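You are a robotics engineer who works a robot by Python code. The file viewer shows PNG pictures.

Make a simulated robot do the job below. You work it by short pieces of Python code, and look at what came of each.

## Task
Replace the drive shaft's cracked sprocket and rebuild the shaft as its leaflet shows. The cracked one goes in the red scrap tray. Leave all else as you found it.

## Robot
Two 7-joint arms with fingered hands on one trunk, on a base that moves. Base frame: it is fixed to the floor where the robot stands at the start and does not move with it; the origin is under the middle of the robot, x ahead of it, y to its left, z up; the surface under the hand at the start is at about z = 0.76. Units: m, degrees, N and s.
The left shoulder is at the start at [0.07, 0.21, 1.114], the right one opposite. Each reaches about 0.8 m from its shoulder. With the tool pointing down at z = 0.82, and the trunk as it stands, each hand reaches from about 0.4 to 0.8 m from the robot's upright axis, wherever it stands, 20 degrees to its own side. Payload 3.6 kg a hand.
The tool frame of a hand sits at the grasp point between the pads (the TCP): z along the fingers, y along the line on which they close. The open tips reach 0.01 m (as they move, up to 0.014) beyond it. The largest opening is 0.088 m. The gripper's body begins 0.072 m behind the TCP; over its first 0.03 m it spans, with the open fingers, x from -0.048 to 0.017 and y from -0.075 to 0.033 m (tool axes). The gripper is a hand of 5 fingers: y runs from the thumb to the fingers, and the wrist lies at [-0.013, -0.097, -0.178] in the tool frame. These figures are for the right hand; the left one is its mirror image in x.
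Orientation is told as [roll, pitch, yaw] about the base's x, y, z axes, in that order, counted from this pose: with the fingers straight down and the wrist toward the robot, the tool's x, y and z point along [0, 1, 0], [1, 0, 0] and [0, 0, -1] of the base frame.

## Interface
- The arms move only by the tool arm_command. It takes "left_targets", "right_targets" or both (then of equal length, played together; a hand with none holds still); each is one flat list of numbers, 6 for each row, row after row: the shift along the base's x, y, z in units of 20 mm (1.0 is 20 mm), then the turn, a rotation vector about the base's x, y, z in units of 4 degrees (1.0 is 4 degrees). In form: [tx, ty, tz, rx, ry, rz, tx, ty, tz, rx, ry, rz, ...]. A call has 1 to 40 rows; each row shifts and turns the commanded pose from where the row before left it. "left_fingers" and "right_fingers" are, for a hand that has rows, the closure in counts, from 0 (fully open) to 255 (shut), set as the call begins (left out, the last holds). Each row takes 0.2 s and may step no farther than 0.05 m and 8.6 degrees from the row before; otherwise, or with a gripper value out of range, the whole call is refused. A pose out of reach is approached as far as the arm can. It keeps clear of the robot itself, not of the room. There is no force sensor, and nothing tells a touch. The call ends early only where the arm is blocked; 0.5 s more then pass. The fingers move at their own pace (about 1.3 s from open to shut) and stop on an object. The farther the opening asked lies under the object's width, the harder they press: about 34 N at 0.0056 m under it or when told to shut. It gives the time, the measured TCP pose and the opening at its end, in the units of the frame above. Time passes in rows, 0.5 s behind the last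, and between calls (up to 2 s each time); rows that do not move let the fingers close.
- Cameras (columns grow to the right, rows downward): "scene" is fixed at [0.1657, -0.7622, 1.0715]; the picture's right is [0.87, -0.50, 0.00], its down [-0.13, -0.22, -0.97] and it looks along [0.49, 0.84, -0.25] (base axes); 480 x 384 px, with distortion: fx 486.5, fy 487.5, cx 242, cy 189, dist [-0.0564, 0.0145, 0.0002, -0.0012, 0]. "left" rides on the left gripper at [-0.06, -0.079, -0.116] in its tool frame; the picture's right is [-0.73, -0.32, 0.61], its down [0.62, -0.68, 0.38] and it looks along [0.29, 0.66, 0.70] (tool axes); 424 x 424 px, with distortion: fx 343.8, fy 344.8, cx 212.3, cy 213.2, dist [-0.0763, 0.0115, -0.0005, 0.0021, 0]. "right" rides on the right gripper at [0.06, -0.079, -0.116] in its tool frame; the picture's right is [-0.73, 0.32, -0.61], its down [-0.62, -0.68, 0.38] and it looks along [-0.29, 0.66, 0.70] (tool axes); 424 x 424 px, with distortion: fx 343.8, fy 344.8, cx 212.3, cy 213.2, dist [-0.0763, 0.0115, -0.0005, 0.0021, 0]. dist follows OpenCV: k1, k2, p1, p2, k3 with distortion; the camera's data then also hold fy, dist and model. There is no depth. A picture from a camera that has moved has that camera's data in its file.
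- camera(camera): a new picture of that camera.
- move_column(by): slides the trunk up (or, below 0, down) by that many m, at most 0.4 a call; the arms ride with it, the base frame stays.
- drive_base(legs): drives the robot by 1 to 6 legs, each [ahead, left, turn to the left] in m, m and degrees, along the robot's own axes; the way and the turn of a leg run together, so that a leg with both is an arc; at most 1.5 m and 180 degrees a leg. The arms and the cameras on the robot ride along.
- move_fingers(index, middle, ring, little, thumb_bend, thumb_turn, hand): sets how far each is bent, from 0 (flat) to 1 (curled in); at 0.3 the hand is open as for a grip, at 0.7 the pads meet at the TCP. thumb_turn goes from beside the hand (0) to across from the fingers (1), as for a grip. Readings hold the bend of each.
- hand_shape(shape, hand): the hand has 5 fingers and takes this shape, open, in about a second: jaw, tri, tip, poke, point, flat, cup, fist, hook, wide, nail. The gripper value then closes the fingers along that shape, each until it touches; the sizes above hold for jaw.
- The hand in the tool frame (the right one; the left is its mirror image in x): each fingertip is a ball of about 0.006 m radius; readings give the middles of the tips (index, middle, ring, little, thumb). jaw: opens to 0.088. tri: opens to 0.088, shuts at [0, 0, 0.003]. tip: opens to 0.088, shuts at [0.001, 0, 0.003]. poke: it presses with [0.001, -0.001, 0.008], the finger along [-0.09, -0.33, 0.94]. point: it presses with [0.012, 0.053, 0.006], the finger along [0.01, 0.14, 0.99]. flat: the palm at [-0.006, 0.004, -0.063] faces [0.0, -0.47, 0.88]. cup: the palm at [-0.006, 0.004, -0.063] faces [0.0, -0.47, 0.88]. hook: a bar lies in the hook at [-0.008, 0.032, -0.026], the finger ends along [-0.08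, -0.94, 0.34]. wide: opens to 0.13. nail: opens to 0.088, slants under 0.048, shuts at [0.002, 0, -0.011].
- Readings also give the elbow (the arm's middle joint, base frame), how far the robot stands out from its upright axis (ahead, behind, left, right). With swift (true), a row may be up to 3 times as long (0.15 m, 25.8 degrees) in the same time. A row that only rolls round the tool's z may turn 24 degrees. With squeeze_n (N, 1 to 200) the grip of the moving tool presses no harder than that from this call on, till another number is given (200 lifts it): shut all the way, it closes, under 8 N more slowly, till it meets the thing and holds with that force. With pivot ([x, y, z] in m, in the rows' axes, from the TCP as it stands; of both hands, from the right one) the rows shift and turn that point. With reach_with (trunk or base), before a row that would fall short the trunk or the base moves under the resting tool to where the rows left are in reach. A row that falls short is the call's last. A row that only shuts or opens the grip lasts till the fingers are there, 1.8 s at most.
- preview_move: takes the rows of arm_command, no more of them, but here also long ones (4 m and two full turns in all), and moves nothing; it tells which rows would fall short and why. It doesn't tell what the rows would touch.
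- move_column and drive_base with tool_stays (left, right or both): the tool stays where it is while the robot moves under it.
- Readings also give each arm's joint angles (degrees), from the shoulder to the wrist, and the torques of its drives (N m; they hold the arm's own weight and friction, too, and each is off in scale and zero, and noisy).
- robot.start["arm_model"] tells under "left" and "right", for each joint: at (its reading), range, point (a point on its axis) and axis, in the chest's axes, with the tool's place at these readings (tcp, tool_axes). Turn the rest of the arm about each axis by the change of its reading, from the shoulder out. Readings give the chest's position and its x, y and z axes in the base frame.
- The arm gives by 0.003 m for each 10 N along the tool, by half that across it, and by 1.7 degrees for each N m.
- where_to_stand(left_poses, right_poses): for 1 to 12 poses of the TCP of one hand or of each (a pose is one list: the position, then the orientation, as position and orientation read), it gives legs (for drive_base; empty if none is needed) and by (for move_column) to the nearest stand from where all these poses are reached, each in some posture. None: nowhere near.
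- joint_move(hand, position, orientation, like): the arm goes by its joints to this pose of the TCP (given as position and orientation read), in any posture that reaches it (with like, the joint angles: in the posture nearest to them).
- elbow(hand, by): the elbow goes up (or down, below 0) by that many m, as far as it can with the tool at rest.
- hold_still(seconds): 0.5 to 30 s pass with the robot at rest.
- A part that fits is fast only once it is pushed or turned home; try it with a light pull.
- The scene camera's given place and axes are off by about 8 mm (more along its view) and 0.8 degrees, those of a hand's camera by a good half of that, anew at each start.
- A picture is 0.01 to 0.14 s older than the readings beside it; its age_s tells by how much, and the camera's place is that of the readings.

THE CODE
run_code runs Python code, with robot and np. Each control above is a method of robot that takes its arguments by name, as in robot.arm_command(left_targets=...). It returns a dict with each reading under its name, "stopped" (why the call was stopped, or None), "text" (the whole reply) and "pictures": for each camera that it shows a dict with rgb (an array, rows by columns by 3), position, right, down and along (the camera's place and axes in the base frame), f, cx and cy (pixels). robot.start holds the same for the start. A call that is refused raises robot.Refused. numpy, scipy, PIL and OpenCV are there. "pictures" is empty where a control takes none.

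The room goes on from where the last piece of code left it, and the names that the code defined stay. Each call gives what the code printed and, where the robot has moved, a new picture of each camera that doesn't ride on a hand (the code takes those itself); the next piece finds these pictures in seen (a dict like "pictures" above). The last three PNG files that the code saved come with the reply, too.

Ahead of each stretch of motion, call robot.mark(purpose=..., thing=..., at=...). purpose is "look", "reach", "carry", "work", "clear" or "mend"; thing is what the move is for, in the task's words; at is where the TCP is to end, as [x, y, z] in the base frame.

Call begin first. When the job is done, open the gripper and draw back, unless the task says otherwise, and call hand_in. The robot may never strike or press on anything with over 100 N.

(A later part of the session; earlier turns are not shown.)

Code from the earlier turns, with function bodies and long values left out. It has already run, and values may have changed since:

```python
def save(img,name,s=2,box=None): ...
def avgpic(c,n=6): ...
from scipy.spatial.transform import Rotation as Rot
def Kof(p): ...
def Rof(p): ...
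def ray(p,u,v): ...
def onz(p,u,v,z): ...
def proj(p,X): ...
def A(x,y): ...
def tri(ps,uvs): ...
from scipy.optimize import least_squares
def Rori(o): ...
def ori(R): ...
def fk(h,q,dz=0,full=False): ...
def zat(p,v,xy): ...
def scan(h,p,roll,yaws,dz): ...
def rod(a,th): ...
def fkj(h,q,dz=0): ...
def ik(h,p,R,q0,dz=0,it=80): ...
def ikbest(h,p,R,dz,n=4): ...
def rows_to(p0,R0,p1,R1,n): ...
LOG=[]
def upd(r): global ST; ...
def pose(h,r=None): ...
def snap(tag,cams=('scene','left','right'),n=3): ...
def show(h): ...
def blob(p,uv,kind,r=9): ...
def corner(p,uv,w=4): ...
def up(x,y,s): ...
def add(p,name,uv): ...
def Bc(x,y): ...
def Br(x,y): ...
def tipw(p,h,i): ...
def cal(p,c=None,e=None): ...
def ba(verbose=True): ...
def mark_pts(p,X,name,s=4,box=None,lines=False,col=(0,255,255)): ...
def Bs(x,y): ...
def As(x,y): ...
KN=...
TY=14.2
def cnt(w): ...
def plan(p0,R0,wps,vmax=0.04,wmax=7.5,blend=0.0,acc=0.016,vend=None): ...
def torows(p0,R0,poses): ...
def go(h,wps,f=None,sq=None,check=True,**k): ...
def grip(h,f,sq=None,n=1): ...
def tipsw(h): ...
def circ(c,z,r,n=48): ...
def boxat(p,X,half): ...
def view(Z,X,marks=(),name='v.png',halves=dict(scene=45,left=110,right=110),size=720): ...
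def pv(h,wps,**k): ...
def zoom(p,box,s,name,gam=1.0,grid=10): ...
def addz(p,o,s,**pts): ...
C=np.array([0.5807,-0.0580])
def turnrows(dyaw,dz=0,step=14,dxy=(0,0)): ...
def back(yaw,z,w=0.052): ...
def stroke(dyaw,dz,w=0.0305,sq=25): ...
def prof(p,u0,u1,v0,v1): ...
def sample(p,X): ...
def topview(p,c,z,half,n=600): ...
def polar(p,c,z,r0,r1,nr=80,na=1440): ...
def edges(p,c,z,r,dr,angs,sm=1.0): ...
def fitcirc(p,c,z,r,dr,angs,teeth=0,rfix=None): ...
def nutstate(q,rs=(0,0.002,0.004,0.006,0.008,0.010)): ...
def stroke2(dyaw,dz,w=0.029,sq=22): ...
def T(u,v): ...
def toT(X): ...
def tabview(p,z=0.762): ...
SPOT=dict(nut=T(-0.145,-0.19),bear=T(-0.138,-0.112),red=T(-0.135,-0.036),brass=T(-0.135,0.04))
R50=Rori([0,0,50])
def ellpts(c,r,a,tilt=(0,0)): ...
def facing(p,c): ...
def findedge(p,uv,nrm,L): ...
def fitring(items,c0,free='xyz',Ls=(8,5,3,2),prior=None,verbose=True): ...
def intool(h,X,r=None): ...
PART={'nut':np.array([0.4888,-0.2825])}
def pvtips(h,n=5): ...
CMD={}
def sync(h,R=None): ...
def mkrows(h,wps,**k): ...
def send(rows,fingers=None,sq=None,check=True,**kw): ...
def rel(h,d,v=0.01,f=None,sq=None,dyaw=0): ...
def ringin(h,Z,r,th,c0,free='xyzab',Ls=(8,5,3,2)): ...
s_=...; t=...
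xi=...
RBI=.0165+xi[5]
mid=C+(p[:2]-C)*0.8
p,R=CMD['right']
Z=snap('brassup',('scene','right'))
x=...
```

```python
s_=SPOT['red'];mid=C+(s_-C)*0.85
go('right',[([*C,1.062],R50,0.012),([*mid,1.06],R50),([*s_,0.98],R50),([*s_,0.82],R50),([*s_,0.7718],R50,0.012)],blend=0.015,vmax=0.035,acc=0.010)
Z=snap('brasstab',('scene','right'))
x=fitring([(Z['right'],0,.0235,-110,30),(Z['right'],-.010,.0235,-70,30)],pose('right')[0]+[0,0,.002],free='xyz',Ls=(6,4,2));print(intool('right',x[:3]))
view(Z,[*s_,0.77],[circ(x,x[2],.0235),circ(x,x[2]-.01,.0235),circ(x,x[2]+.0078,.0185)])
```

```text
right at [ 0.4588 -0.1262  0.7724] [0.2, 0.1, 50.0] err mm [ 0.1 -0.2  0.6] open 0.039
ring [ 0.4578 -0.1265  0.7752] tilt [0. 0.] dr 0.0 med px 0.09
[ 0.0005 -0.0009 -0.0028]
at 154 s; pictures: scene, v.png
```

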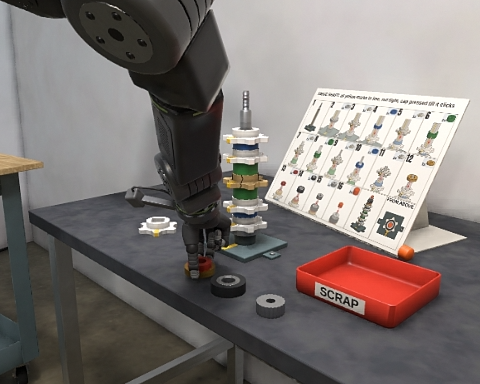

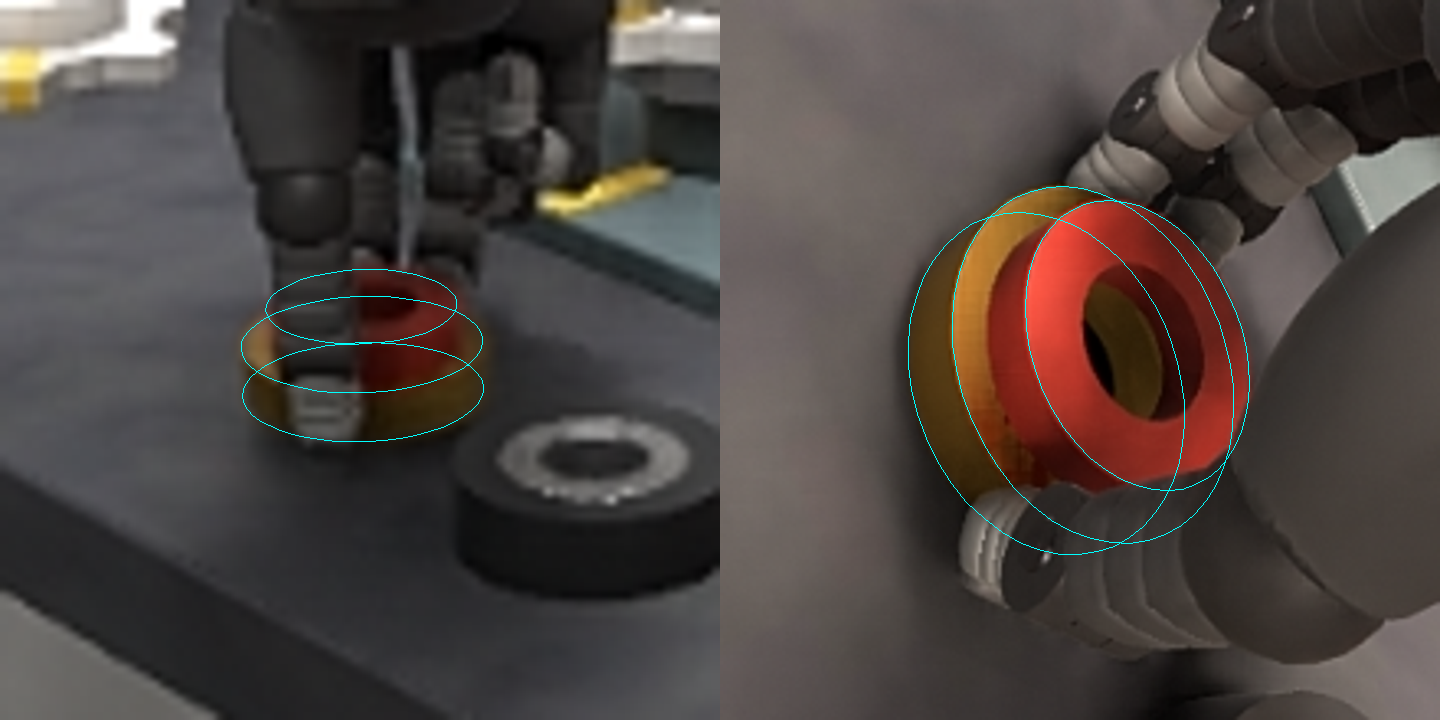

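```python
rel('right',[0,0,-0.0015],v=0.005)
robot.mark(purpose='clear',thing='brass and red washers',at=[0.56,-0.26,1.10])
grip('right',cnt(0.06))
Z=snap('brassdown',('scene','right'))
x=fitring([(Z['right'],0,.0235,-110,30),(Z['right'],-.010,.0235,-70,30)],[*s_,0.772],free='xy',Ls=(6,4,2));PART['brass']=x[:2]+(CMD['right'][0]-pose('right')[0])[:2]
xr=fitring([(Z['right'],0,.0185,-170,30)],[*x[:2],0.7798],free='xy',Ls=(4,2));print(PART,(xr-x)[:2]*1000)
view(Z,[*s_,0.77],[circ(x,x[2],.0235),circ(x,x[2]-.01,.0235),circ(xr,xr[2],.0185)])
SPOT.update(A=T(0.055,0.135),blue=T(0.055,0.215),B=T(0.055,0.295),green=T(0.055,0.375))
for yaw in [-12,5,14]:
    for nm,p in [('top',[*C,1.065]),('low',[*C,0.89])]+[(k,[*SPOT[k],0.772]) for k in ['A','blue','B','green']]:
        sc_,r=ikbest('left',p,Rori([-38,0,yaw]),0.12);print(yaw,nm,np.round(p,3),round(sc_),r[0].round(0))
sc_,r=ikbest('left',[*T(-.065,.18),0.778],Rori([-38,0,35]),0.12);print(sc_,r[0].round(0))
```

```text
right at [ 0.4587 -0.1264  0.7704] [0.1, 0.1, 50.0] err mm [ 0.  -0.4  0.1] open 0.039
right grip 0.0607 [0.4586, -0.1262, 0.7707] [0.1, 0.0, 50.0] [[0.0073, 0.0361, 0.0036], [-0.0084, 0.035, 0.003], [-0.0209, -0.0059, -0.0472], [-0.0301, -0.0069, -0.0538], [-0.0005, -0.0375, 0.0034]]
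ring [ 0.4585 -0.1262  0.772 ] tilt [0. 0.] dr 0.0 med px 0.01
ring [ 0.4585 -0.1261  0.7798] tilt [0. 0.] dr 0.0 med px 0.15
{'nut': array([ 0.4888, -0.2825]), 'bear': array([ 0.4689, -0.1987]), 'brass': array([ 0.4586, -0.1261])} [-0.0418  0.1648]
-12 top [ 0.581 -0.058  1.065] 42 [ 84.  27. -89.  91.  70. -39.  72.]
-12 low [ 0.581 -0.058  0.89 ] 45 [ 65.  22. -91.  76.  58. -24.  67.]
-12 A [0.601 0.086 0.772] 47 [ 46.  24. -70.  49. 110. -26. -13.]
-12 blue [0.581 0.164 0.772] 49 [ 41.  33. -62.  54. 113. -32. -20.]
-12 B [0.562 0.241 0.772] 43 [ 37.  40. -57.  53. 121. -38. -31.]
-12 green [0.542 0.319 0.772] 36 [  59.   46. -111.   45.    6.   41.  115.]
5 top [ 0.581 -0.058  1.065] 32 [ 88.  26. -94.  98.  48. -49. 107.]
5 low [ 0.581 -0.058  0.89 ] 42 [ 61.  22. -88.  84.  25. -39. 105.]
5 A [0.601 0.086 0.772] 53 [ 52.  30. -91.  64.  34. -10.  90.]
5 blue [0.581 0.164 0.772] 56 [ 28.  33. -46.  69.  67. -25.  25.]
5 B [0.562 0.241 0.772] 60 [ 29.  44. -52.  69.  94. -21.   5.]
5 green [0.542 0.319 0.772] 49 [ 24.  49. -45.  64. 115. -27. -18.]
14 top [ 0.581 -0.058  1.065] 26 [ 91.  24. -98. 100.  42. -55. 122.]
14 low [ 0.581 -0.058  0.89 ] 33 [ 59.  20. -87.  86.  17. -48. 116.]
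14 A [0.601 0.086 0.772] 53 [ 46.  30. -82.  69.  13. -21. 107.]
14 blue [0.581 0.164 0.772] 64 [ 45.  41. -82.  74.  16. -15. 105.]
14 B [0.562 0.241 0.772] 63 [ 44.  50. -84.  75.  22.  -6. 101.]
14 green [0.542 0.319 0.772] 63 [ 21.  51. -45.  71.  97. -18.   5.]
35.040673262193074 [ -5.  15. -27. 103. -16. -46.  88.]
at 157 s; pictures: scene, v.png
```

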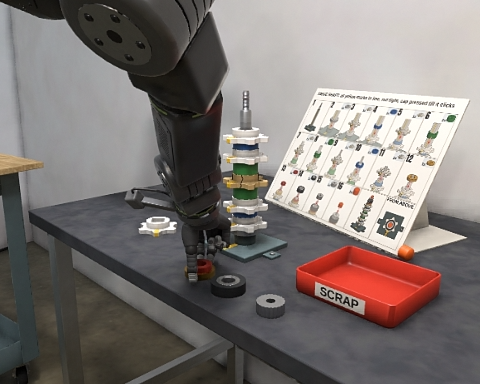

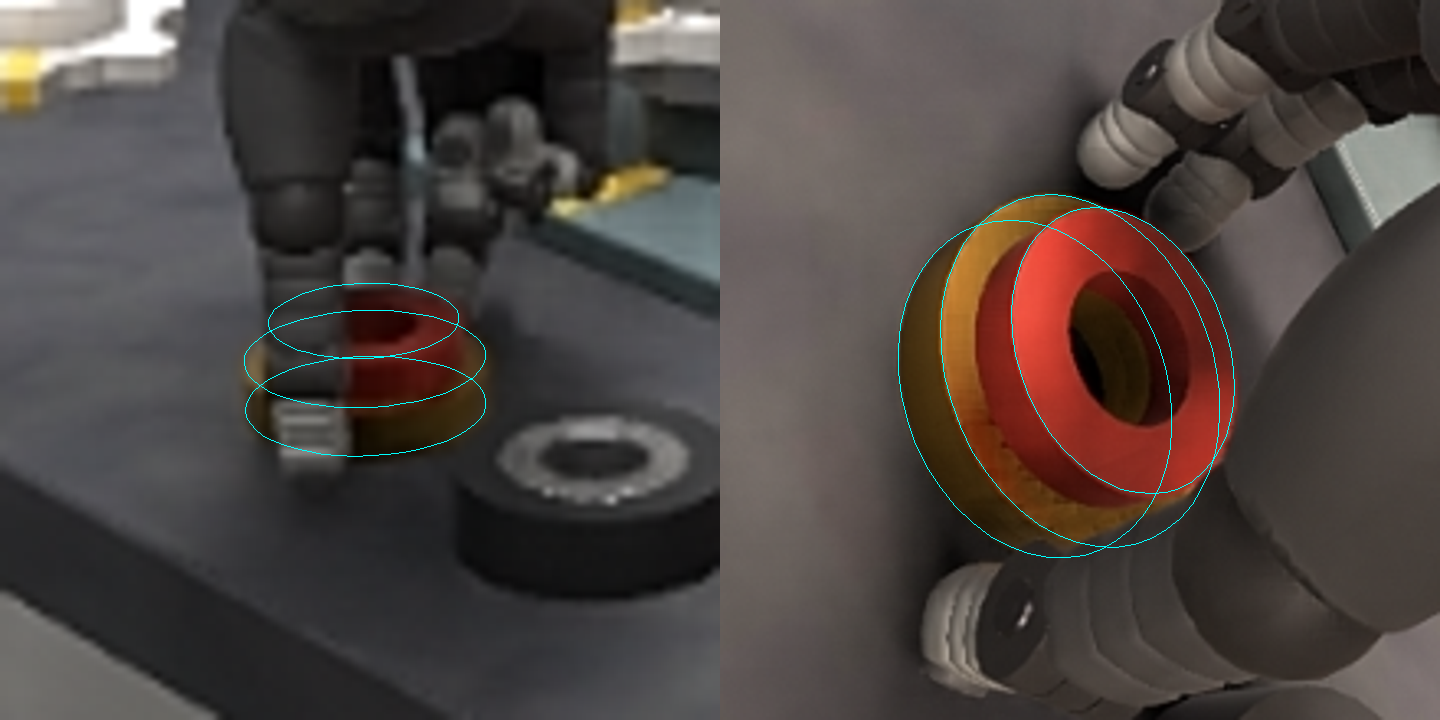

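```python
RL=Rori([-38,0,5]);RPARK=Rori([0,0,70]);PARK=[0.56,-0.26,1.10]
upd(robot.hand_shape(shape='tip',hand='left'));show('left')
robot.mark(purpose='reach',thing='top sprocket',at=[*C,0.972])
p=CMD['right'][0]
rr=mkrows('right',[([*p[:2],0.83],R50),([0.49,-0.2,1.0],Rori([0,0,58])),(PARK,RPARK)],blend=0.04)
pre=np.array([*C,0.972])-RL[:,2]*0.075
rl=mkrows('left',[(pre,RL)],vmax=0.025,wmax=4.5)
rl=np.r_[np.zeros((max(0,len(rr)-len(rl)),6)),rl]
send({'right':rr,'left':rl},{'left':cnt(0.07)});show('left');show('right')
Z=snap('preA');ZpreA=Z
view(Z,[*C,0.99],[circ(C,0.9738,.0218),circ(C,1.0366,.004)]+list(tipsw('left')),halves=dict(scene=60,left=140,right=110),size=600)
save(Z['left']['rgb'],'l.png',2.5);save(Z['right']['rgb'],'r.png',2.5)
```

```text
left [0.5503, 0.1456, 1.1397] [0.0, 0.1, 0.1] open 0.0858 q [100.6, 45.1, -87.4, 109.6, 66.8, -81.2, 65.9] tq [13.62, -1.96, 7.26, -0.78, -0.54, 0.24, 0.03]
  bend [0.31, 0.9, 0.92, 0.93, 0.33, 0.97] tips [[-0.0005, 0.0477, 0.0017], [0.0077, -0.0023, -0.0363], [0.0214, -0.007, -0.0429], [0.03, -0.0077, -0.0482], [0.0, -0.0501, 0.0013]] chest [0.0031, -0.0006, 1.2337]
left [0.5764, -0.0123, 1.0311] [-37.8, 0.1, 5.0] open 0.0689 q [79.1, 34.4, -89.3, 102.9, 43.2, -47.6, 102.4] tq [14.82, -0.38, 7.57, 1.5, -0.55, 0.28, 0.08]
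  bend [0.38, 0.93, 0.95, 0.96, 0.38, 1.0] tips [[0.0004, 0.0408, 0.0029], [0.0069, -0.0033, -0.0404], [0.0209, -0.0059, -0.0461], [0.0307, -0.0062, -0.0519], [-0.0001, -0.0418, 0.002]] chest [0.0034, -0.0007, 1.2365]
right [0.5606, -0.2596, 1.0989] [-0.2, -0.2, 70.1] open 0.0613 q [104.8, 56.4, -104.5, 82.1, 126.7, -63.9, -52.5] tq [12.11, -1.44, 6.02, -0.79, 0.35, 0.35, 0.01]
  bend [0.43, 0.43, 0.95, 0.96, 0.42, 0.99] tips [[0.0073, 0.0361, 0.0036], [-0.0081, 0.0358, 0.0029], [-0.0209, -0.0068, -0.0457], [-0.0298, -0.0073, -0.052], [-0.0005, -0.0375, 0.0034]] chest [0.0034, -0.0007, 1.2365]
at 161 s; pictures: scene, v.png, l.png, r.png
```

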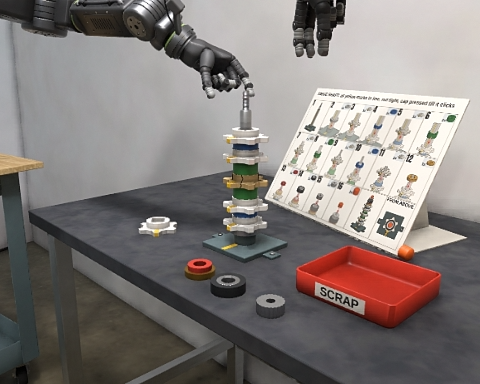

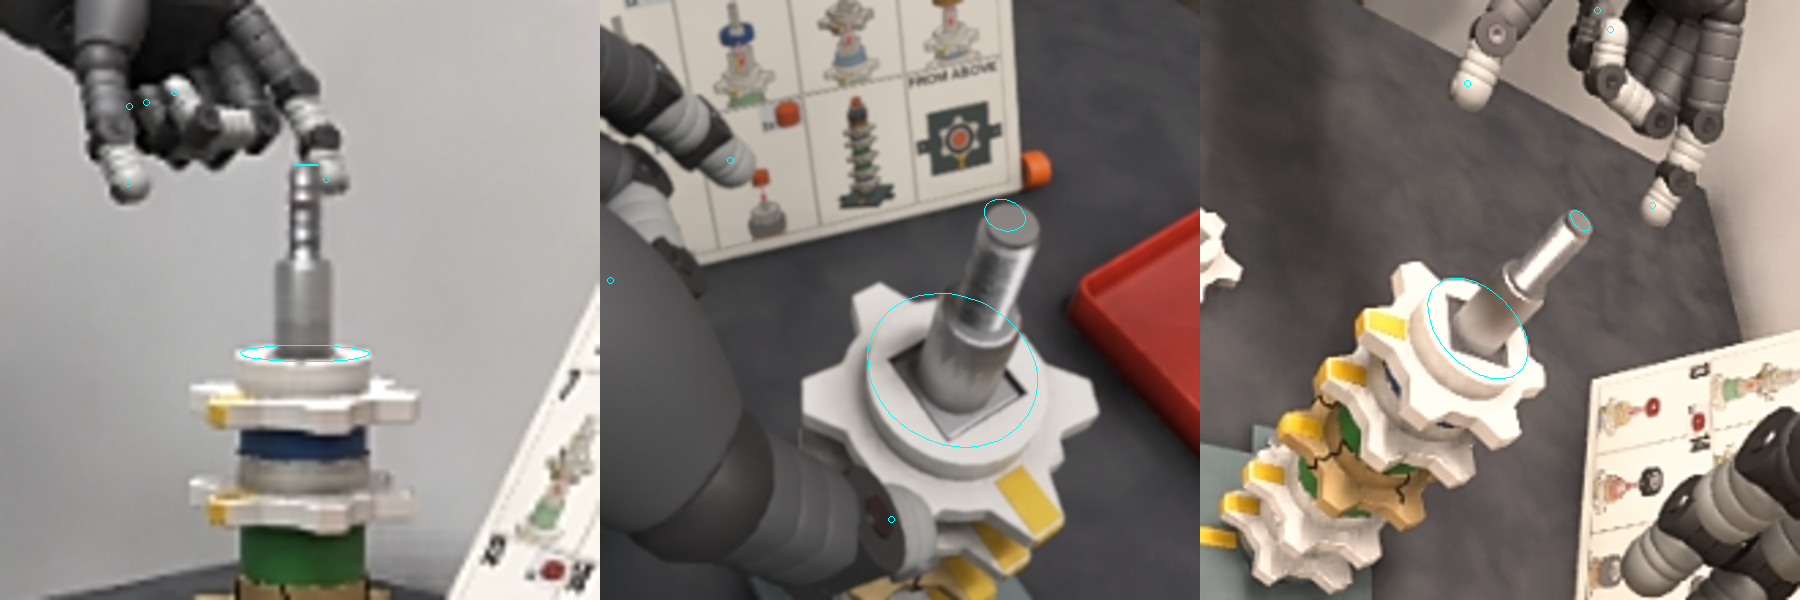

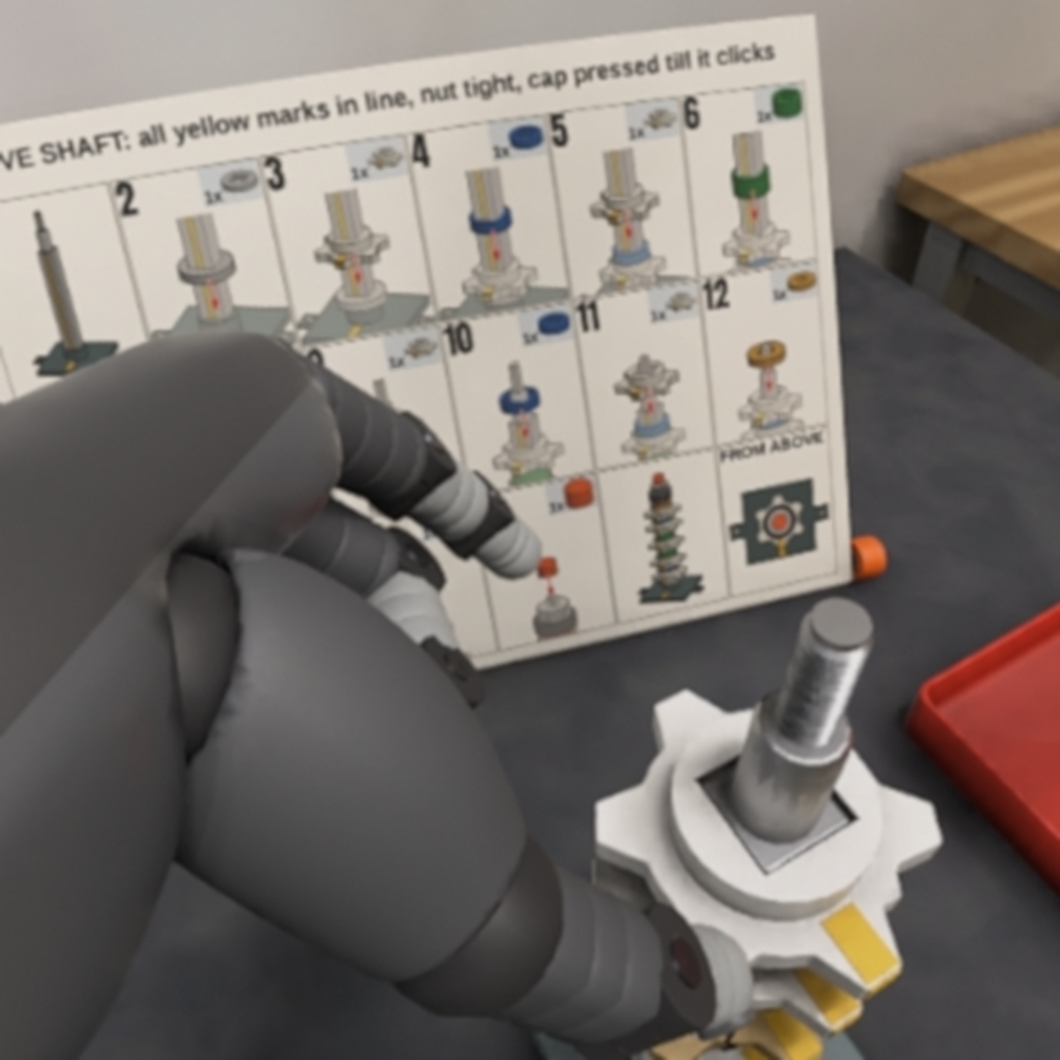

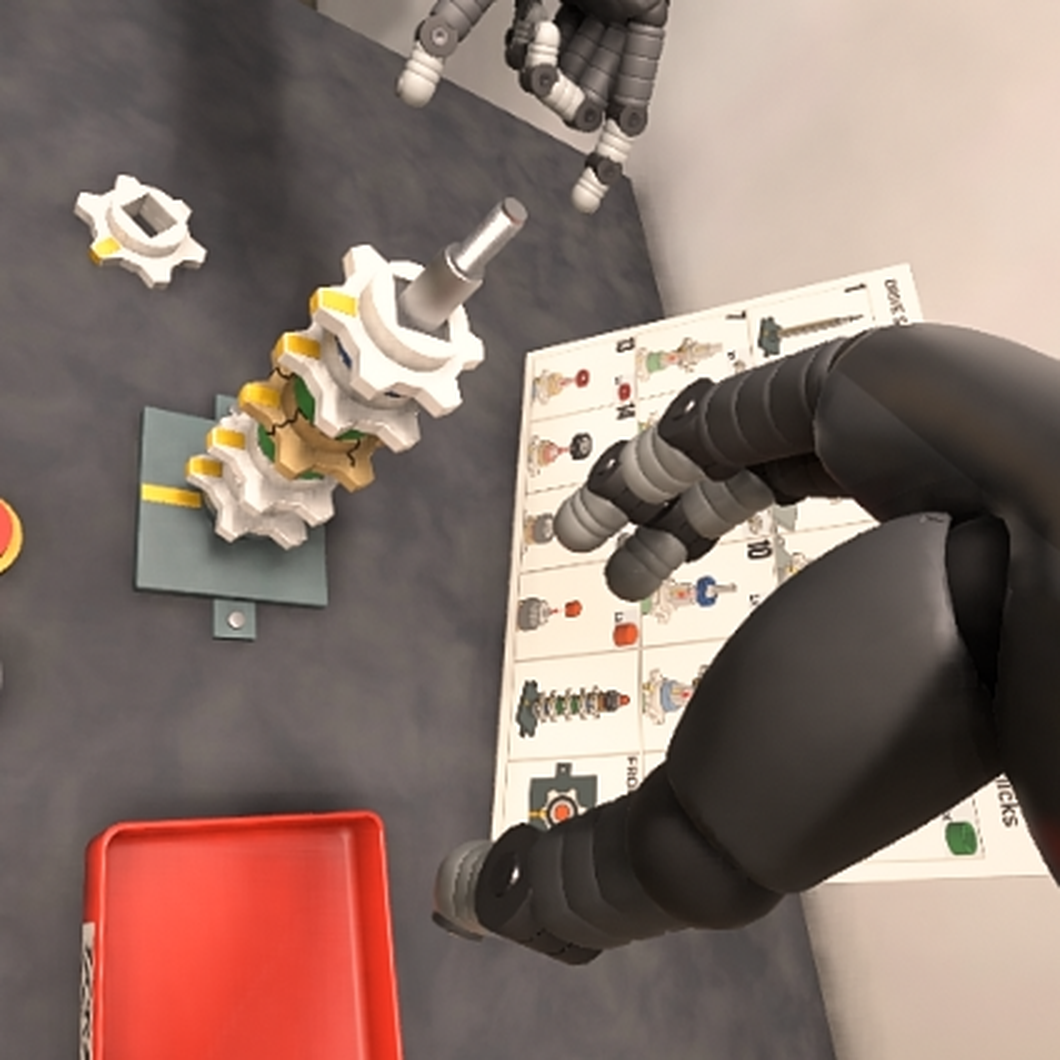

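```python
def usecmd(p,w=0.8):
    if p.get('fixed'): return
    p['fixed']=True;p['st']=dict(p['st'])
    for h in ['left','right']:
        d=(CMD[h][0]-np.array(p['st'][h+'_position']))
        if np.linalg.norm(d)<0.003:
            p['st'][h+'_position']=list(np.array(p['st'][h+'_position'])+w*d)
            if p['cam']==h: p['position']=np.array(p['position'])+w*d
_snap=snap
def snap(tag,cams=('scene','left','right'),n=3):
    Z=_snap(tag,cams,n)
    for p in Z.values(): usecmd(p)
    return Z
for p in ZpreA.values(): usecmd(p)
lp,rp=ZpreA['left'],ZpreA['right']
addz(lp,(0,0),2.5,pintop=(838,622),yA1=(822,922),yA2=(851,904),yA3=(867,992),yA4=(899,965))
addz(rp,(0,0),2.5,pintop=(514,211),scR=(236,620))
for p,n,uv,k,r in [(lp,'FA',(779,522),'o',6),(lp,'o16',(579,492),'o',9),(lp,'c16',(547,566),'o',6),(lp,'b10',(553,323),'b',9),(lp,'g6',(787,102),'g',9),(rp,'o16',(625,635),'o',8),(rp,'c16',(573,608),'o',6),(rp,'g6',(961,837),'g',9),(rp,'r13',(624,391),'o',6)]:
    add(p,n,blob(p,up(*uv,2.5),k,r))
for p,n,uv in [(lp,'LTR',(815,15)),(rp,'LBL',(528,353)),(rp,'LTL',(909,263))]: add(p,n,corner(p,up(*uv,2.5)))
KN+=[(rp,tipw(rp,'left',4),np.array(up(416,88,2.5)),1.5),(rp,tipw(rp,'left',0),np.array(up(587,197,2.5)),1.5)]
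ba();print(C)
view(ZpreA,[*C,0.99],[circ(C,0.9738,.0218),circ(C,1.0366,.004)]+list(tipsw('left')),halves=dict(scene=60,left=140,right=110),size=600)
zoom(lp,(220,250,400,424),7,'a.png',1.3)
```

```text
scene [  0.7  -4.6 -11.1] [ 0.15 -0.02 -0.35] sd [1.4 1.4 2.1] [0.11 0.1  0.11]
left [-6.7 -1.  11.6] [ 0.27 -0.17  0.3 ] sd [0.7 0.7 0.8] [0.13 0.12 0.11]
right [-8.4  1.6  1. ] [-0.19  0.2  -0.24] sd [0.6 0.6 0.7] [0.1  0.1  0.09]
FA [ 0.8016 -0.1932  0.8044] [1.  0.8 1.2]
LBL [0.778  0.1854 0.764 ] [1.4 1.2 1.8]
LBR [ 0.7785 -0.2354  0.7655] [1.1 0.9 1.4]
LTL [0.9272 0.1856 1.0253] [1.8 1.2 1.1]
LTR [ 0.9298 -0.2346  1.025 ] [1.4 0.9 1. ]
TBR [ 1.1455 -0.4306  0.7592] [6.4 2.8 4.4]
b10 [ 0.8647 -0.0815  0.9153] [1.3 0.8 1.2]
bFR [ 0.541  -0.124   0.7689] [0.7 0.7 1.3]
c16 [ 0.8028 -0.059   0.8075] [1.1 0.7 1.3]
captop [ 0.5795 -0.0588  1.0443] [0.6 0.5 0.8]
g6 [ 0.9096 -0.2163  0.9912] [1.3 0.8 1. ]
g8 [0.8643 0.0527 0.915 ] [1.5 0.8 1.3]
nuttop [ 0.5794 -0.0586  1.0247] [0.6 0.5 0.8]
o16 [ 0.8213 -0.0822  0.8392] [1.1 0.7 1.2]
pintop [ 0.581  -0.0579  1.0362] [0.4 0.5 0.6]
r13 [0.82   0.1197 0.8389] [1.3 1.  1.4]
scL [0.5639 0.0069 0.7669] [0.8 0.8 1.5]
scR [ 0.5964 -0.1232  0.7672] [0.7 0.7 1.2]
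yA1 [ 0.5566 -0.0602  0.9599] [0.5 0.5 1.1]
yA2 [ 0.5584 -0.068   0.9606] [0.5 0.5 1. ]
yA3 [ 0.5418 -0.0635  0.9598] [0.5 0.5 1.1]
yA4 [ 0.5441 -0.0718  0.9599] [0.5 0.5 1. ]
res left preA yA3 [ 0.1866 -1.8077]
kn [[-2.9, 0.9], [-3.1, 0.4], [-1.5, 3.4], [-1.8, 3.0], [0.7, 0.1], [0.1, -0.1], [0.2, -0.1], [0.2, 0.1], [-0.2, -0.4], [0.1, -0.5], [-0.1, -0.0], [0.2, -0.2], [-0.5, -0.3], [-2.7, -2.2], [-1.1, -1.4], [-2.2, -0.8]] rms 0.2161328532357682
[ 0.5807 -0.058 ]
at 161 s; pictures: v.png, a.png
```

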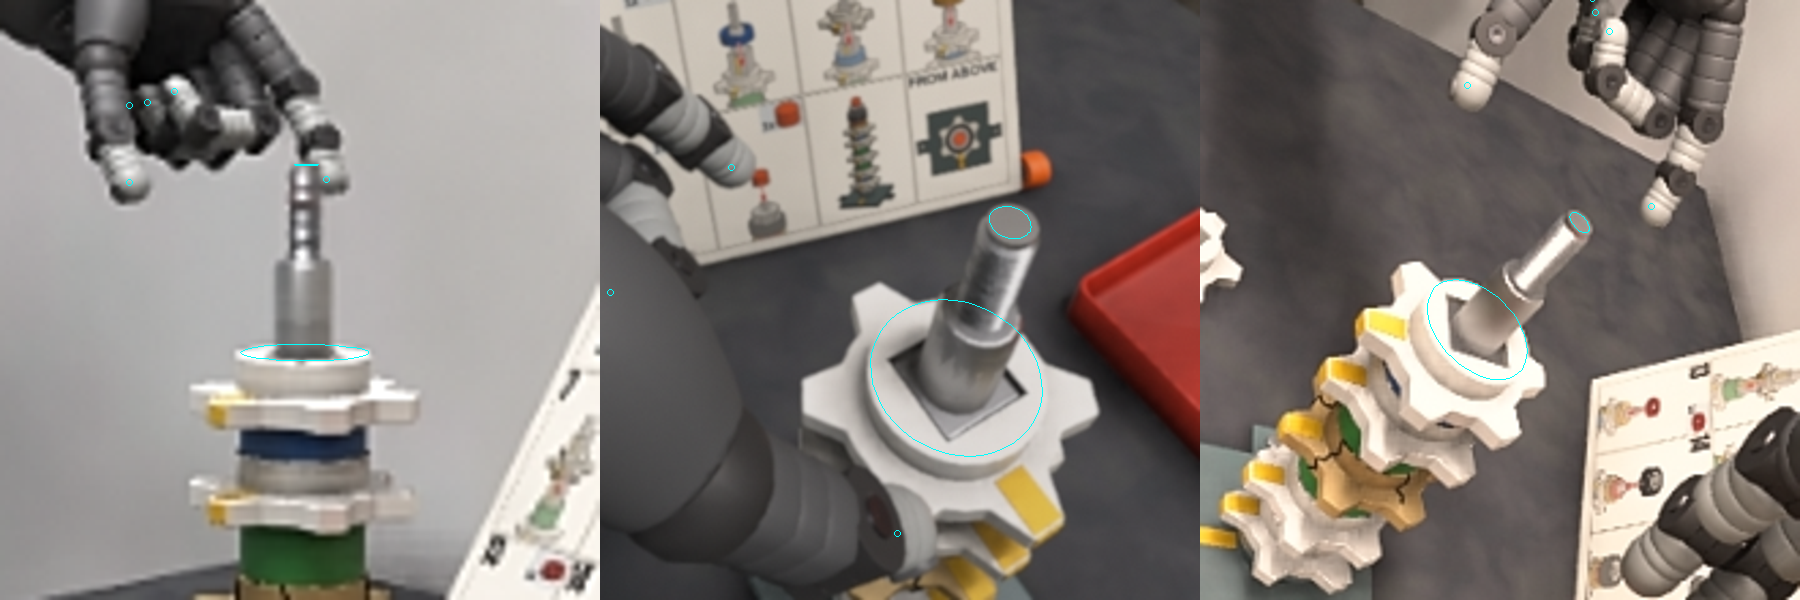

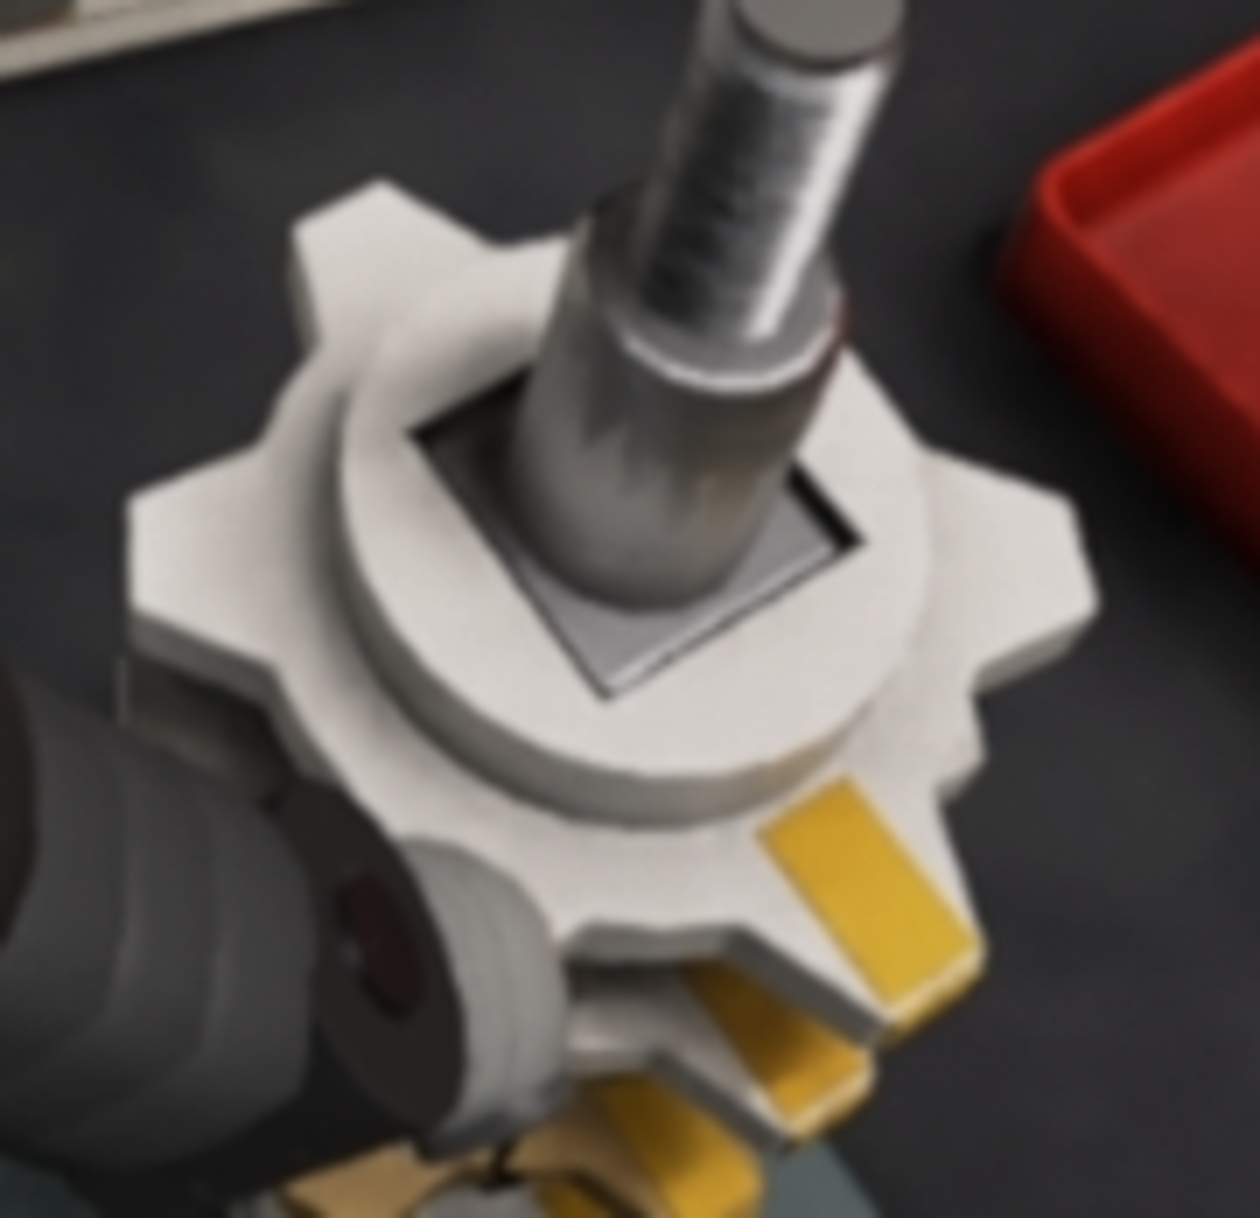

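```python
lpc=cal(lp)
def zz(x,y): return (220+x/7-.5,250+y/7-.5)
xh=fitring([(lp,0,.022,-100,100),(rp,0,.022,-90,90),(ZpreA['scene'],0,.022,100,260)],[*C,0.9735],free='xyzr',Ls=(3,2,2))
for z in [0.960,0.962]:
    print(z)
    for xy in [(130,500),(133,607),(262,440),(272,665),(293,232),(382,181),(1068,500),(1098,603),(925,447),(978,668),(885,1017),(985,955),(590,925),(740,925)]:
        t=toT(onz(lpc,*zz(*xy),z));print('  ',xy,(t*1000).round(1),'r %.1f a %.1f'%(np.linalg.norm(t)*1000,np.degrees(np.arctan2(t[1],t[0]))))
for xy in [(408,433),(607,701),(865,543)]: print((toT(onz(lpc,*zz(*xy),xh[2]))*1000).round(1))
for xy in [(606,680),(835,543)]: print('shaft',(toT(onz(lpc,*zz(*xy),xh[2]-.001))*1000).round(1))
zoom(rp,(70,70,220,230),8,'a.png',1.6)
```

```text
ring [ 0.5803 -0.0583  0.9729] tilt [0. 0.] dr 1.27 med px 0.14
0.96
   (130, 500) [23.3 31.7] r 39.4 a 53.7
   (133, 607) [15.1 36.4] r 39.4 a 67.5
   (262, 440) [22.5 19. ] r 29.4 a 40.1
   (272, 665) [ 5.3 29.2] r 29.7 a 79.6
   (293, 232) [38.6  5.1] r 39.0 a 7.5
   (382, 181) [39.1 -5.2] r 39.4 a -7.5
   (1068, 500) [-16.3 -36.9] r 40.3 a -113.8
   (1098, 603) [-24.2 -32.4] r 40.4 a -126.8
   (925, 447) [ -6.5 -29.9] r 30.6 a -102.2
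   (978, 668) [-23.3 -19.9] r 30.7 a -139.4
   (885, 1017) [-39.7   4.7] r 40.0 a 173.2
   (985, 955) [-40.2  -4.7] r 40.4 a -173.3
   (590, 925) [-23.6  19.5] r 30.6 a 140.4
   (740, 925) [-29.2   9.7] r 30.8 a 161.7
0.962
   (130, 500) [22.5 32.3] r 39.4 a 55.1
   (133, 607) [14.3 36.9] r 39.6 a 68.8
   (262, 440) [21.7 19.6] r 29.3 a 42.1
   (272, 665) [ 4.7 29.7] r 30.1 a 81.0
   (293, 232) [37.6  5.9] r 38.1 a 8.9
   (382, 181) [38.1 -4.3] r 38.4 a -6.4
   (1068, 500) [-16.7 -35.6] r 39.4 a -115.1
   (1098, 603) [-24.5 -31.2] r 39.7 a -128.2
   (925, 447) [ -7.  -28.7] r 29.5 a -103.7
   (978, 668) [-23.6 -18.9] r 30.2 a -141.4
   (885, 1017) [-39.9   5.5] r 40.3 a 172.1
   (985, 955) [-40.3  -3.8] r 40.5 a -174.6
   (590, 925) [-23.9  20.1] r 31.2 a 139.9
   (740, 925) [-29.5  10.4] r 31.3 a 160.5
[12.  12.7]
[-13.4  12.6]
[-13.5 -12.5]
shaft [-11.9  11.3]
shaft [-12.1 -11.1]
at 161 s; pictures: a.png
```

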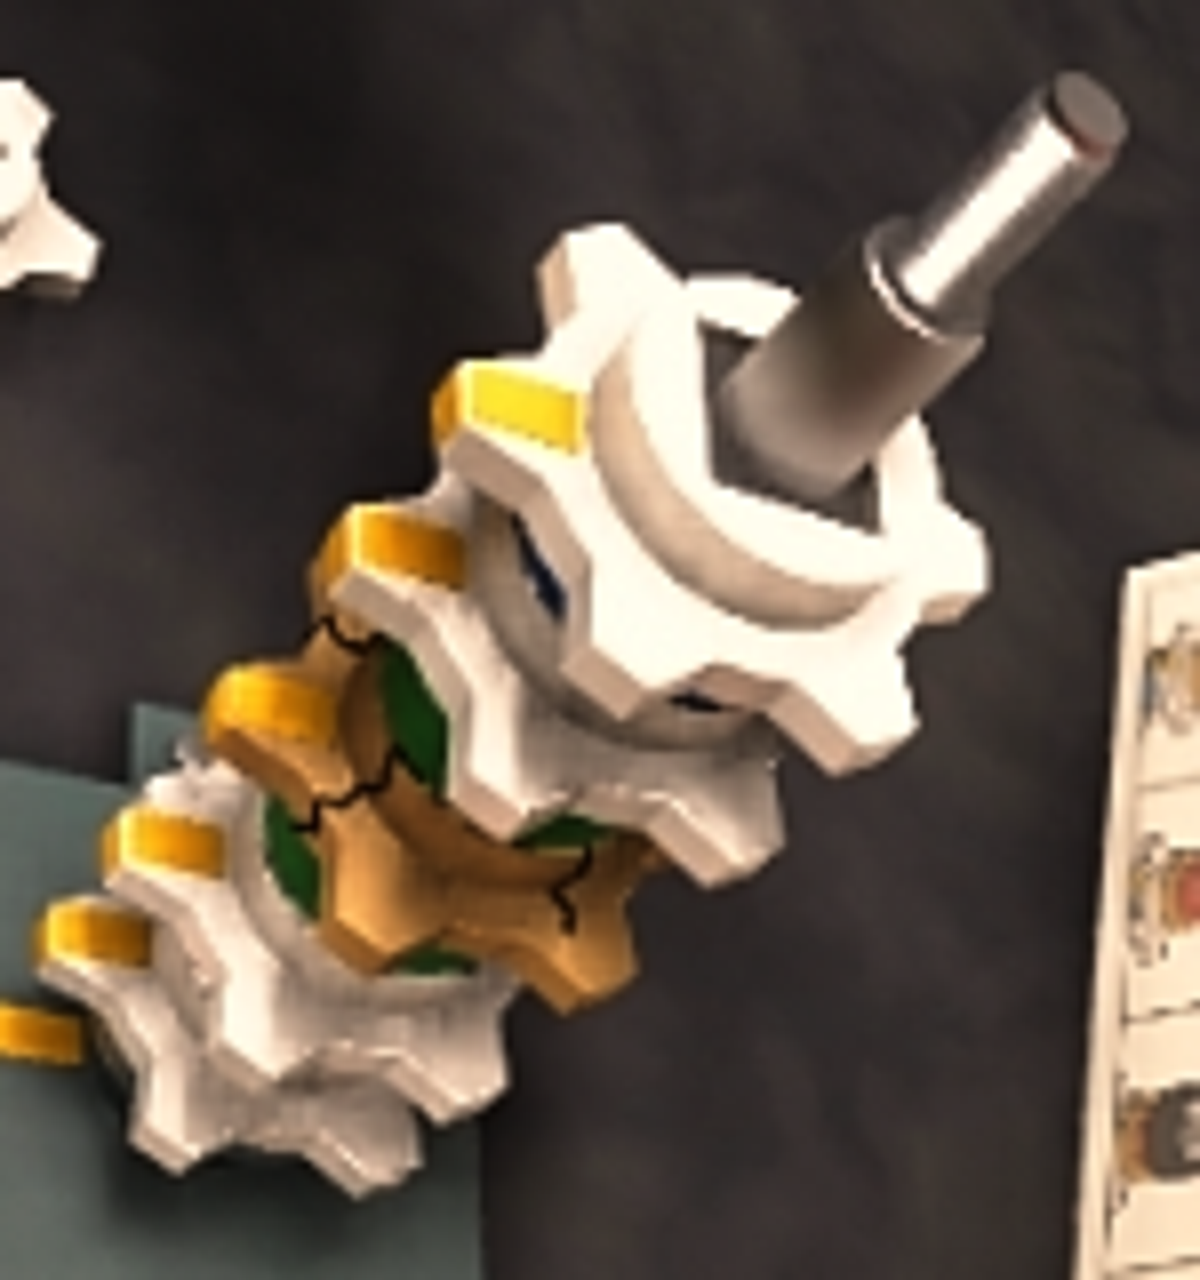

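```python
C=np.array([0.5805,-0.0580])
def tcpfor(center,R): return np.array(center)-R[:,2]*0.0028
def spr_outline():
    pts=[]
    for k in range(6):
        for a,r in [(-19.5,.030),(-6.8,.040),(6.8,.040),(19.5,.030)]:
            t=np.radians(60*k+a);pts.append([r*np.cos(t),r*np.sin(t),-0.012])
    return np.array(pts+[pts[0]])
SO=spr_outline();SQ=np.array([[1,1,0],[-1,1,0],[-1,-1,0],[1,-1,0],[1,1,0]])*0.0126;HUB=circ([0,0],0,.0227)
def place(X,x): return x[:3]+X@(Rot.from_rotvec([x[3],x[4],0])*Rot.from_euler('z',x[5])).as_matrix().T
def sprmarks(x): return [place(SO,x),place(SQ,x),place(HUB,x),place(np.array([[-.024,0,-.012],[-.04,0,-.012]]),x)]
HV=dict(scene=45,left=125,right=75)
go('left',[(tcpfor([*C,0.9685],RL),RL,0.018)],f=cnt(0.062));show('left')
Z=snap('atA');xA=np.r_[C,0.973,0,0,np.radians(TY)]
view(Z,[*C,0.97],sprmarks(xA)+list(tipsw('left')[[0,4]]),halves=HV,size=600)
```

```text
left at [ 0.5824 -0.0547  0.9705] [-37.8, 0.1, 5.0] err mm [ 2.1  1.6 -0.2] open 0.0617
left [0.5824, -0.0547, 0.9705] [-37.8, 0.1, 5.0] open 0.0617 q [72.9, 25.5, -91.1, 94.1, 34.0, -45.2, 107.0] tq [14.34, -1.8, 6.81, 1.49, -0.54, 0.37, 0.05]
  bend [0.41, 0.93, 0.95, 0.96, 0.41, 1.0] tips [[-0.0001, 0.0372, 0.0034], [0.0071, -0.0037, -0.0386], [0.0207, -0.0059, -0.0452], [0.0288, -0.0074, -0.0519], [0.0002, -0.0381, 0.002]] chest [0.0049, -0.0018, 1.2335]
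at 163 s; pictures: scene, v.png
```

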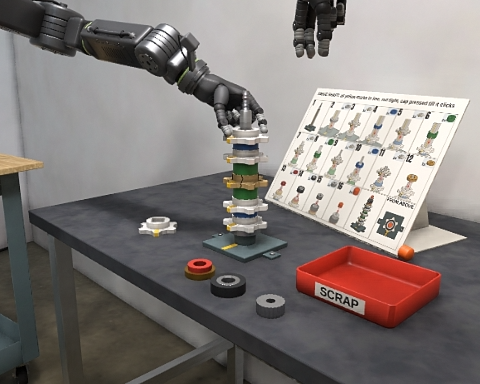

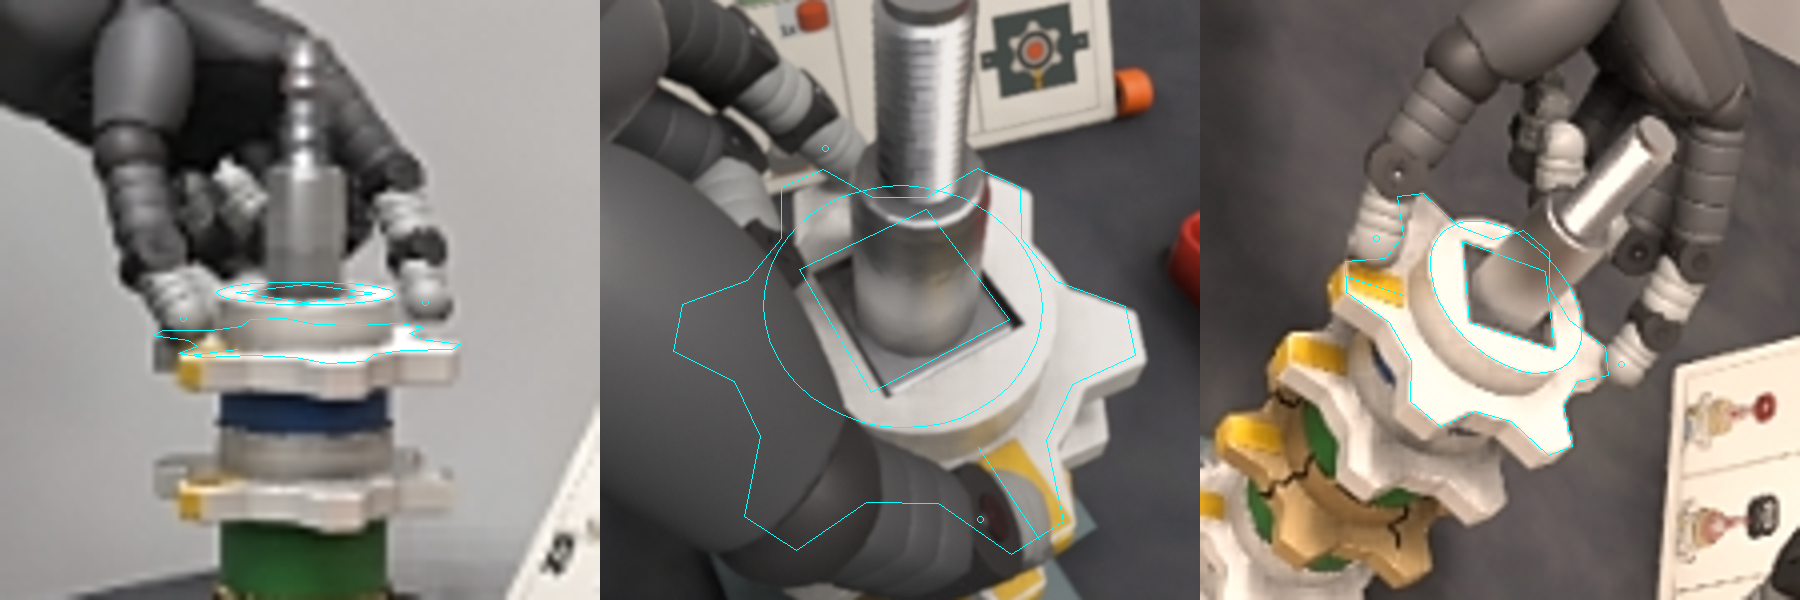

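```python
def seg_samples(P,step=0.0015,trim=0.0008):
    pts=[];tg=[]
    for a,b in zip(P[:-1],P[1:]):
        L=np.linalg.norm(b-a);n=max(1,int((L-2*trim)/step)+1) if L>0.004 else 1
        for s in (np.linspace(trim,L-trim,n) if n>1 else [L/2]): pts.append(a+(b-a)*s/L);tg.append((b-a)/L)
    return np.array(pts),np.array(tg)
def fitmodel(items,x0,free='xyzabc',Ls=(7,5,3,2),prior=None,verbose=True):
    """items: (pic, pts, tangents) in the part's frame; x = centre, tilt(2), yaw"""
    x=np.array(x0,float);x00=x.copy();idx=[i for i,k in enumerate('xyzabc') if k in free];cp=[cal(it[0]) for it in items]
    for L in Ls:
        E=[]
        for k,(p,P_,Tg) in enumerate(items):
            uv=proj(cp[k],place(P_,x));t=proj(cp[k],place(P_+Tg*1e-3,x))-uv;t/=np.linalg.norm(t,axis=1)[:,None];n=np.c_[t[:,1],-t[:,0]]
            e,w=findedge(p,uv,n,{'left':L,'right':L,'scene':max(1.2,L/3)}[p['cam']]*min(1,0.2/np.linalg.norm(cp[k]['position']-x[:3]))**(0.7 if p['cam']!='scene' else 0));E.append((e,n,np.minimum(w/np.percentile(w,60),1)))
        def f(y):
            z=x.copy();z[idx]=y;r=[((proj(cp[k],place(items[k][1],z))-e)*n).sum(1)*w for k,(e,n,w) in enumerate(E)]
            if prior is not None: r.append(((z-x00)/np.array(prior))[idx])
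            return np.concatenate(r)
        s=least_squares(f,x[idx],loss='cauchy',f_scale=0.7,x_scale=1e-3);x[idx]=s.x
    if verbose: print('fit d(mm)',((x[:2]-C)*1000).round(1),'xyz',x[:3],'tilt',np.degrees(x[3:5]).round(1),'yaw-TY %.1f'%(np.degrees(x[5])-TY),'med px %.2f'%np.median(np.abs(f(s.x))))
    return x
SOp,SOt=seg_samples(SO);SQp,SQt=seg_samples(SQ);HUBp,HUBt=seg_samples(HUB)
def sel(P,Tg,x,a0,a1):
    a=(np.degrees(np.arctan2(P[:,1],P[:,0])+x[5])-a0)%360;m=a<=(a1-a0);return P[m],Tg[m]
def cat(*ps): return np.vstack([p[0] for p in ps]),np.vstack([p[1] for p in ps])
def spritem(p,x):
    if p['cam']=='left':
        y=p['st']['left_orientation'][2]
        return (p,*cat(sel(SOp,SOt,x,y+185,y+335),sel(SQp,SQt,x,y+100,y+275),sel(HUBp,HUBt,x,y+140,y+290)))
    f_=facing(p,x)
    return (p,*cat(sel(SOp,SOt,x,f_-70,f_+95),sel(SQp,SQt,x,f_-110,f_+110),sel(HUBp,HUBt,x,f_-60,f_+80)))
xl=fitmodel([spritem(Z['left'],xA)],xA,'xyc');xr=fitmodel([spritem(Z['right'],xA)],xA,'xyc')
print('hub in left tool',intool('left',xl[:3],Z['left']['st'])*1000,'cmd',CMD['left'][0],'used',Z['left']['st']['left_position'])
view({'left':Z['left']},[*C,0.97],sprmarks(xl),halves=HV,size=800)
```

```text
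fit d(mm) [-1.5 -1.7] xyz [ 0.579  -0.0597  0.973 ] tilt [0. 0.] yaw-TY -0.1 med px 0.18
fit d(mm) [-0.1 -0.1] xyz [ 0.5804 -0.0581  0.973 ] tilt [0. 0.] yaw-TY -0.2 med px 0.10
hub in left tool [-4.2712 -2.1024  0.3628] cmd [ 0.5803 -0.0563  0.9707] used [np.float64(0.5807598051097146), np.float64(-0.05596616611751318), np.float64(0.970665144088079)]
at 163 s; pictures: v.png
```

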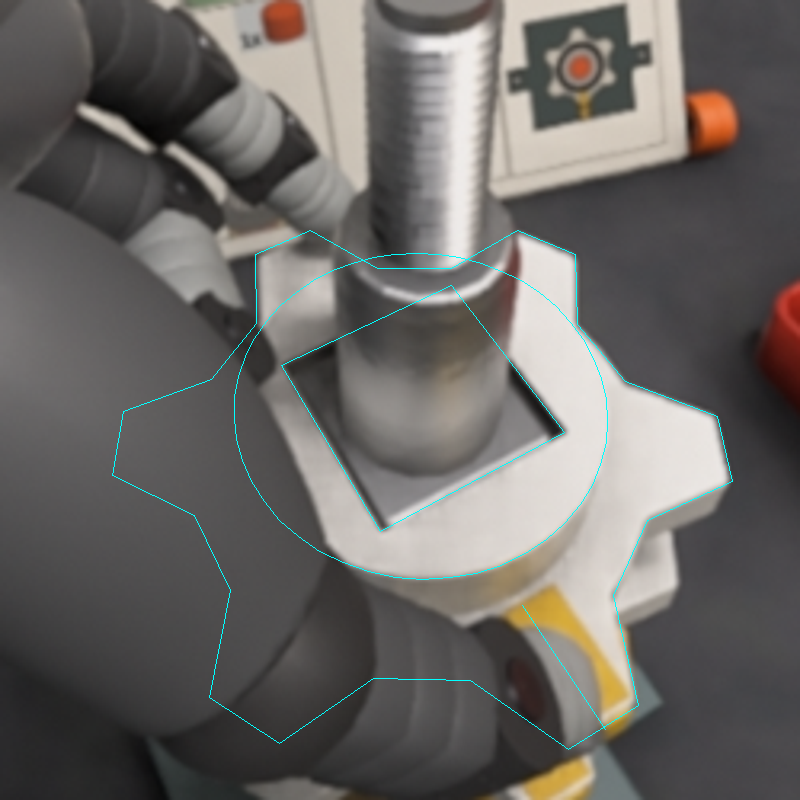

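```python
send({'left':np.array([[-0.08,-0.09,0,0,0,0],[0]*6])},{'left':cnt(0.052)})
grip('left',255,sq=8)
Z=snap('gripA');xl=fitmodel([spritem(Z['left'],xA)],xA,'xyc');print('hub in left tool',intool('left',xl[:3],Z['left']['st'])*1000)
view(Z,[*C,0.97],sprmarks(xl)+list(tipsw('left')[[0,4]]),'v1.png',halves=HV,size=600)
robot.mark(purpose='carry',thing='top sprocket',at=[*SPOT['A'],0.78])
rel('left',[0,0,0.035],v=0.01);show('left')
Z=snap('upA');x0=xl.copy();x0[2]+=0.035
x=fitmodel([spritem(Z['right'],x0),spritem(Z['left'],x0)],x0);print('hub in left tool',intool('left',x[:3],Z['left']['st'])*1000)
view(Z,[*C,1.0],sprmarks(x),'v2.png',halves=HV,size=600)
```

```text
left grip 0.0396 [0.58, -0.0584, 0.9696] [-37.8, 0.1, 4.9] [[-0.0007, 0.0274, 0.0029], [0.0069, -0.0022, -0.0462], [0.0214, -0.0059, -0.052], [0.0299, -0.0062, -0.0558], [-0.0013, -0.0261, 0.0023]]
fit d(mm) [-1.2  0.9] xyz [ 0.5793 -0.0571  0.973 ] tilt [0. 0.] yaw-TY 1.5 med px 0.19
hub in left tool [-0.7466  0.4028 -2.6045]
left at [ 0.5796 -0.0576  1.0049] [-37.8, 0.0, 5.0] err mm [ 0.9  0.5 -0.8] open 0.0405
left [0.5796, -0.0576, 1.0049] [-37.8, 0.0, 5.0] open 0.0405 q [76.0, 26.1, -89.2, 97.3, 38.0, -49.0, 105.6] tq [15.7, -0.72, 7.56, 1.54, -0.49, 0.35, -0.02]
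  bend [0.5, 1.0, 1.0, 1.0, 0.52, 1.0] tips [[-0.0003, 0.0275, 0.0032], [0.007, -0.0021, -0.049], [0.0211, -0.0036, -0.0547], [0.0309, -0.005, -0.0598], [0.0006, -0.0253, 0.0014]] chest [0.004, 0.0002, 1.2348]
fit d(mm) [-0.1  0.8] xyz [ 0.5804 -0.0572  1.008 ] tilt [0.1 0.4] yaw-TY 2.1 med px 0.13
hub in left tool [-0.9889  1.5735 -2.2798]
at 166 s; pictures: scene, v1.png, v2.png
```

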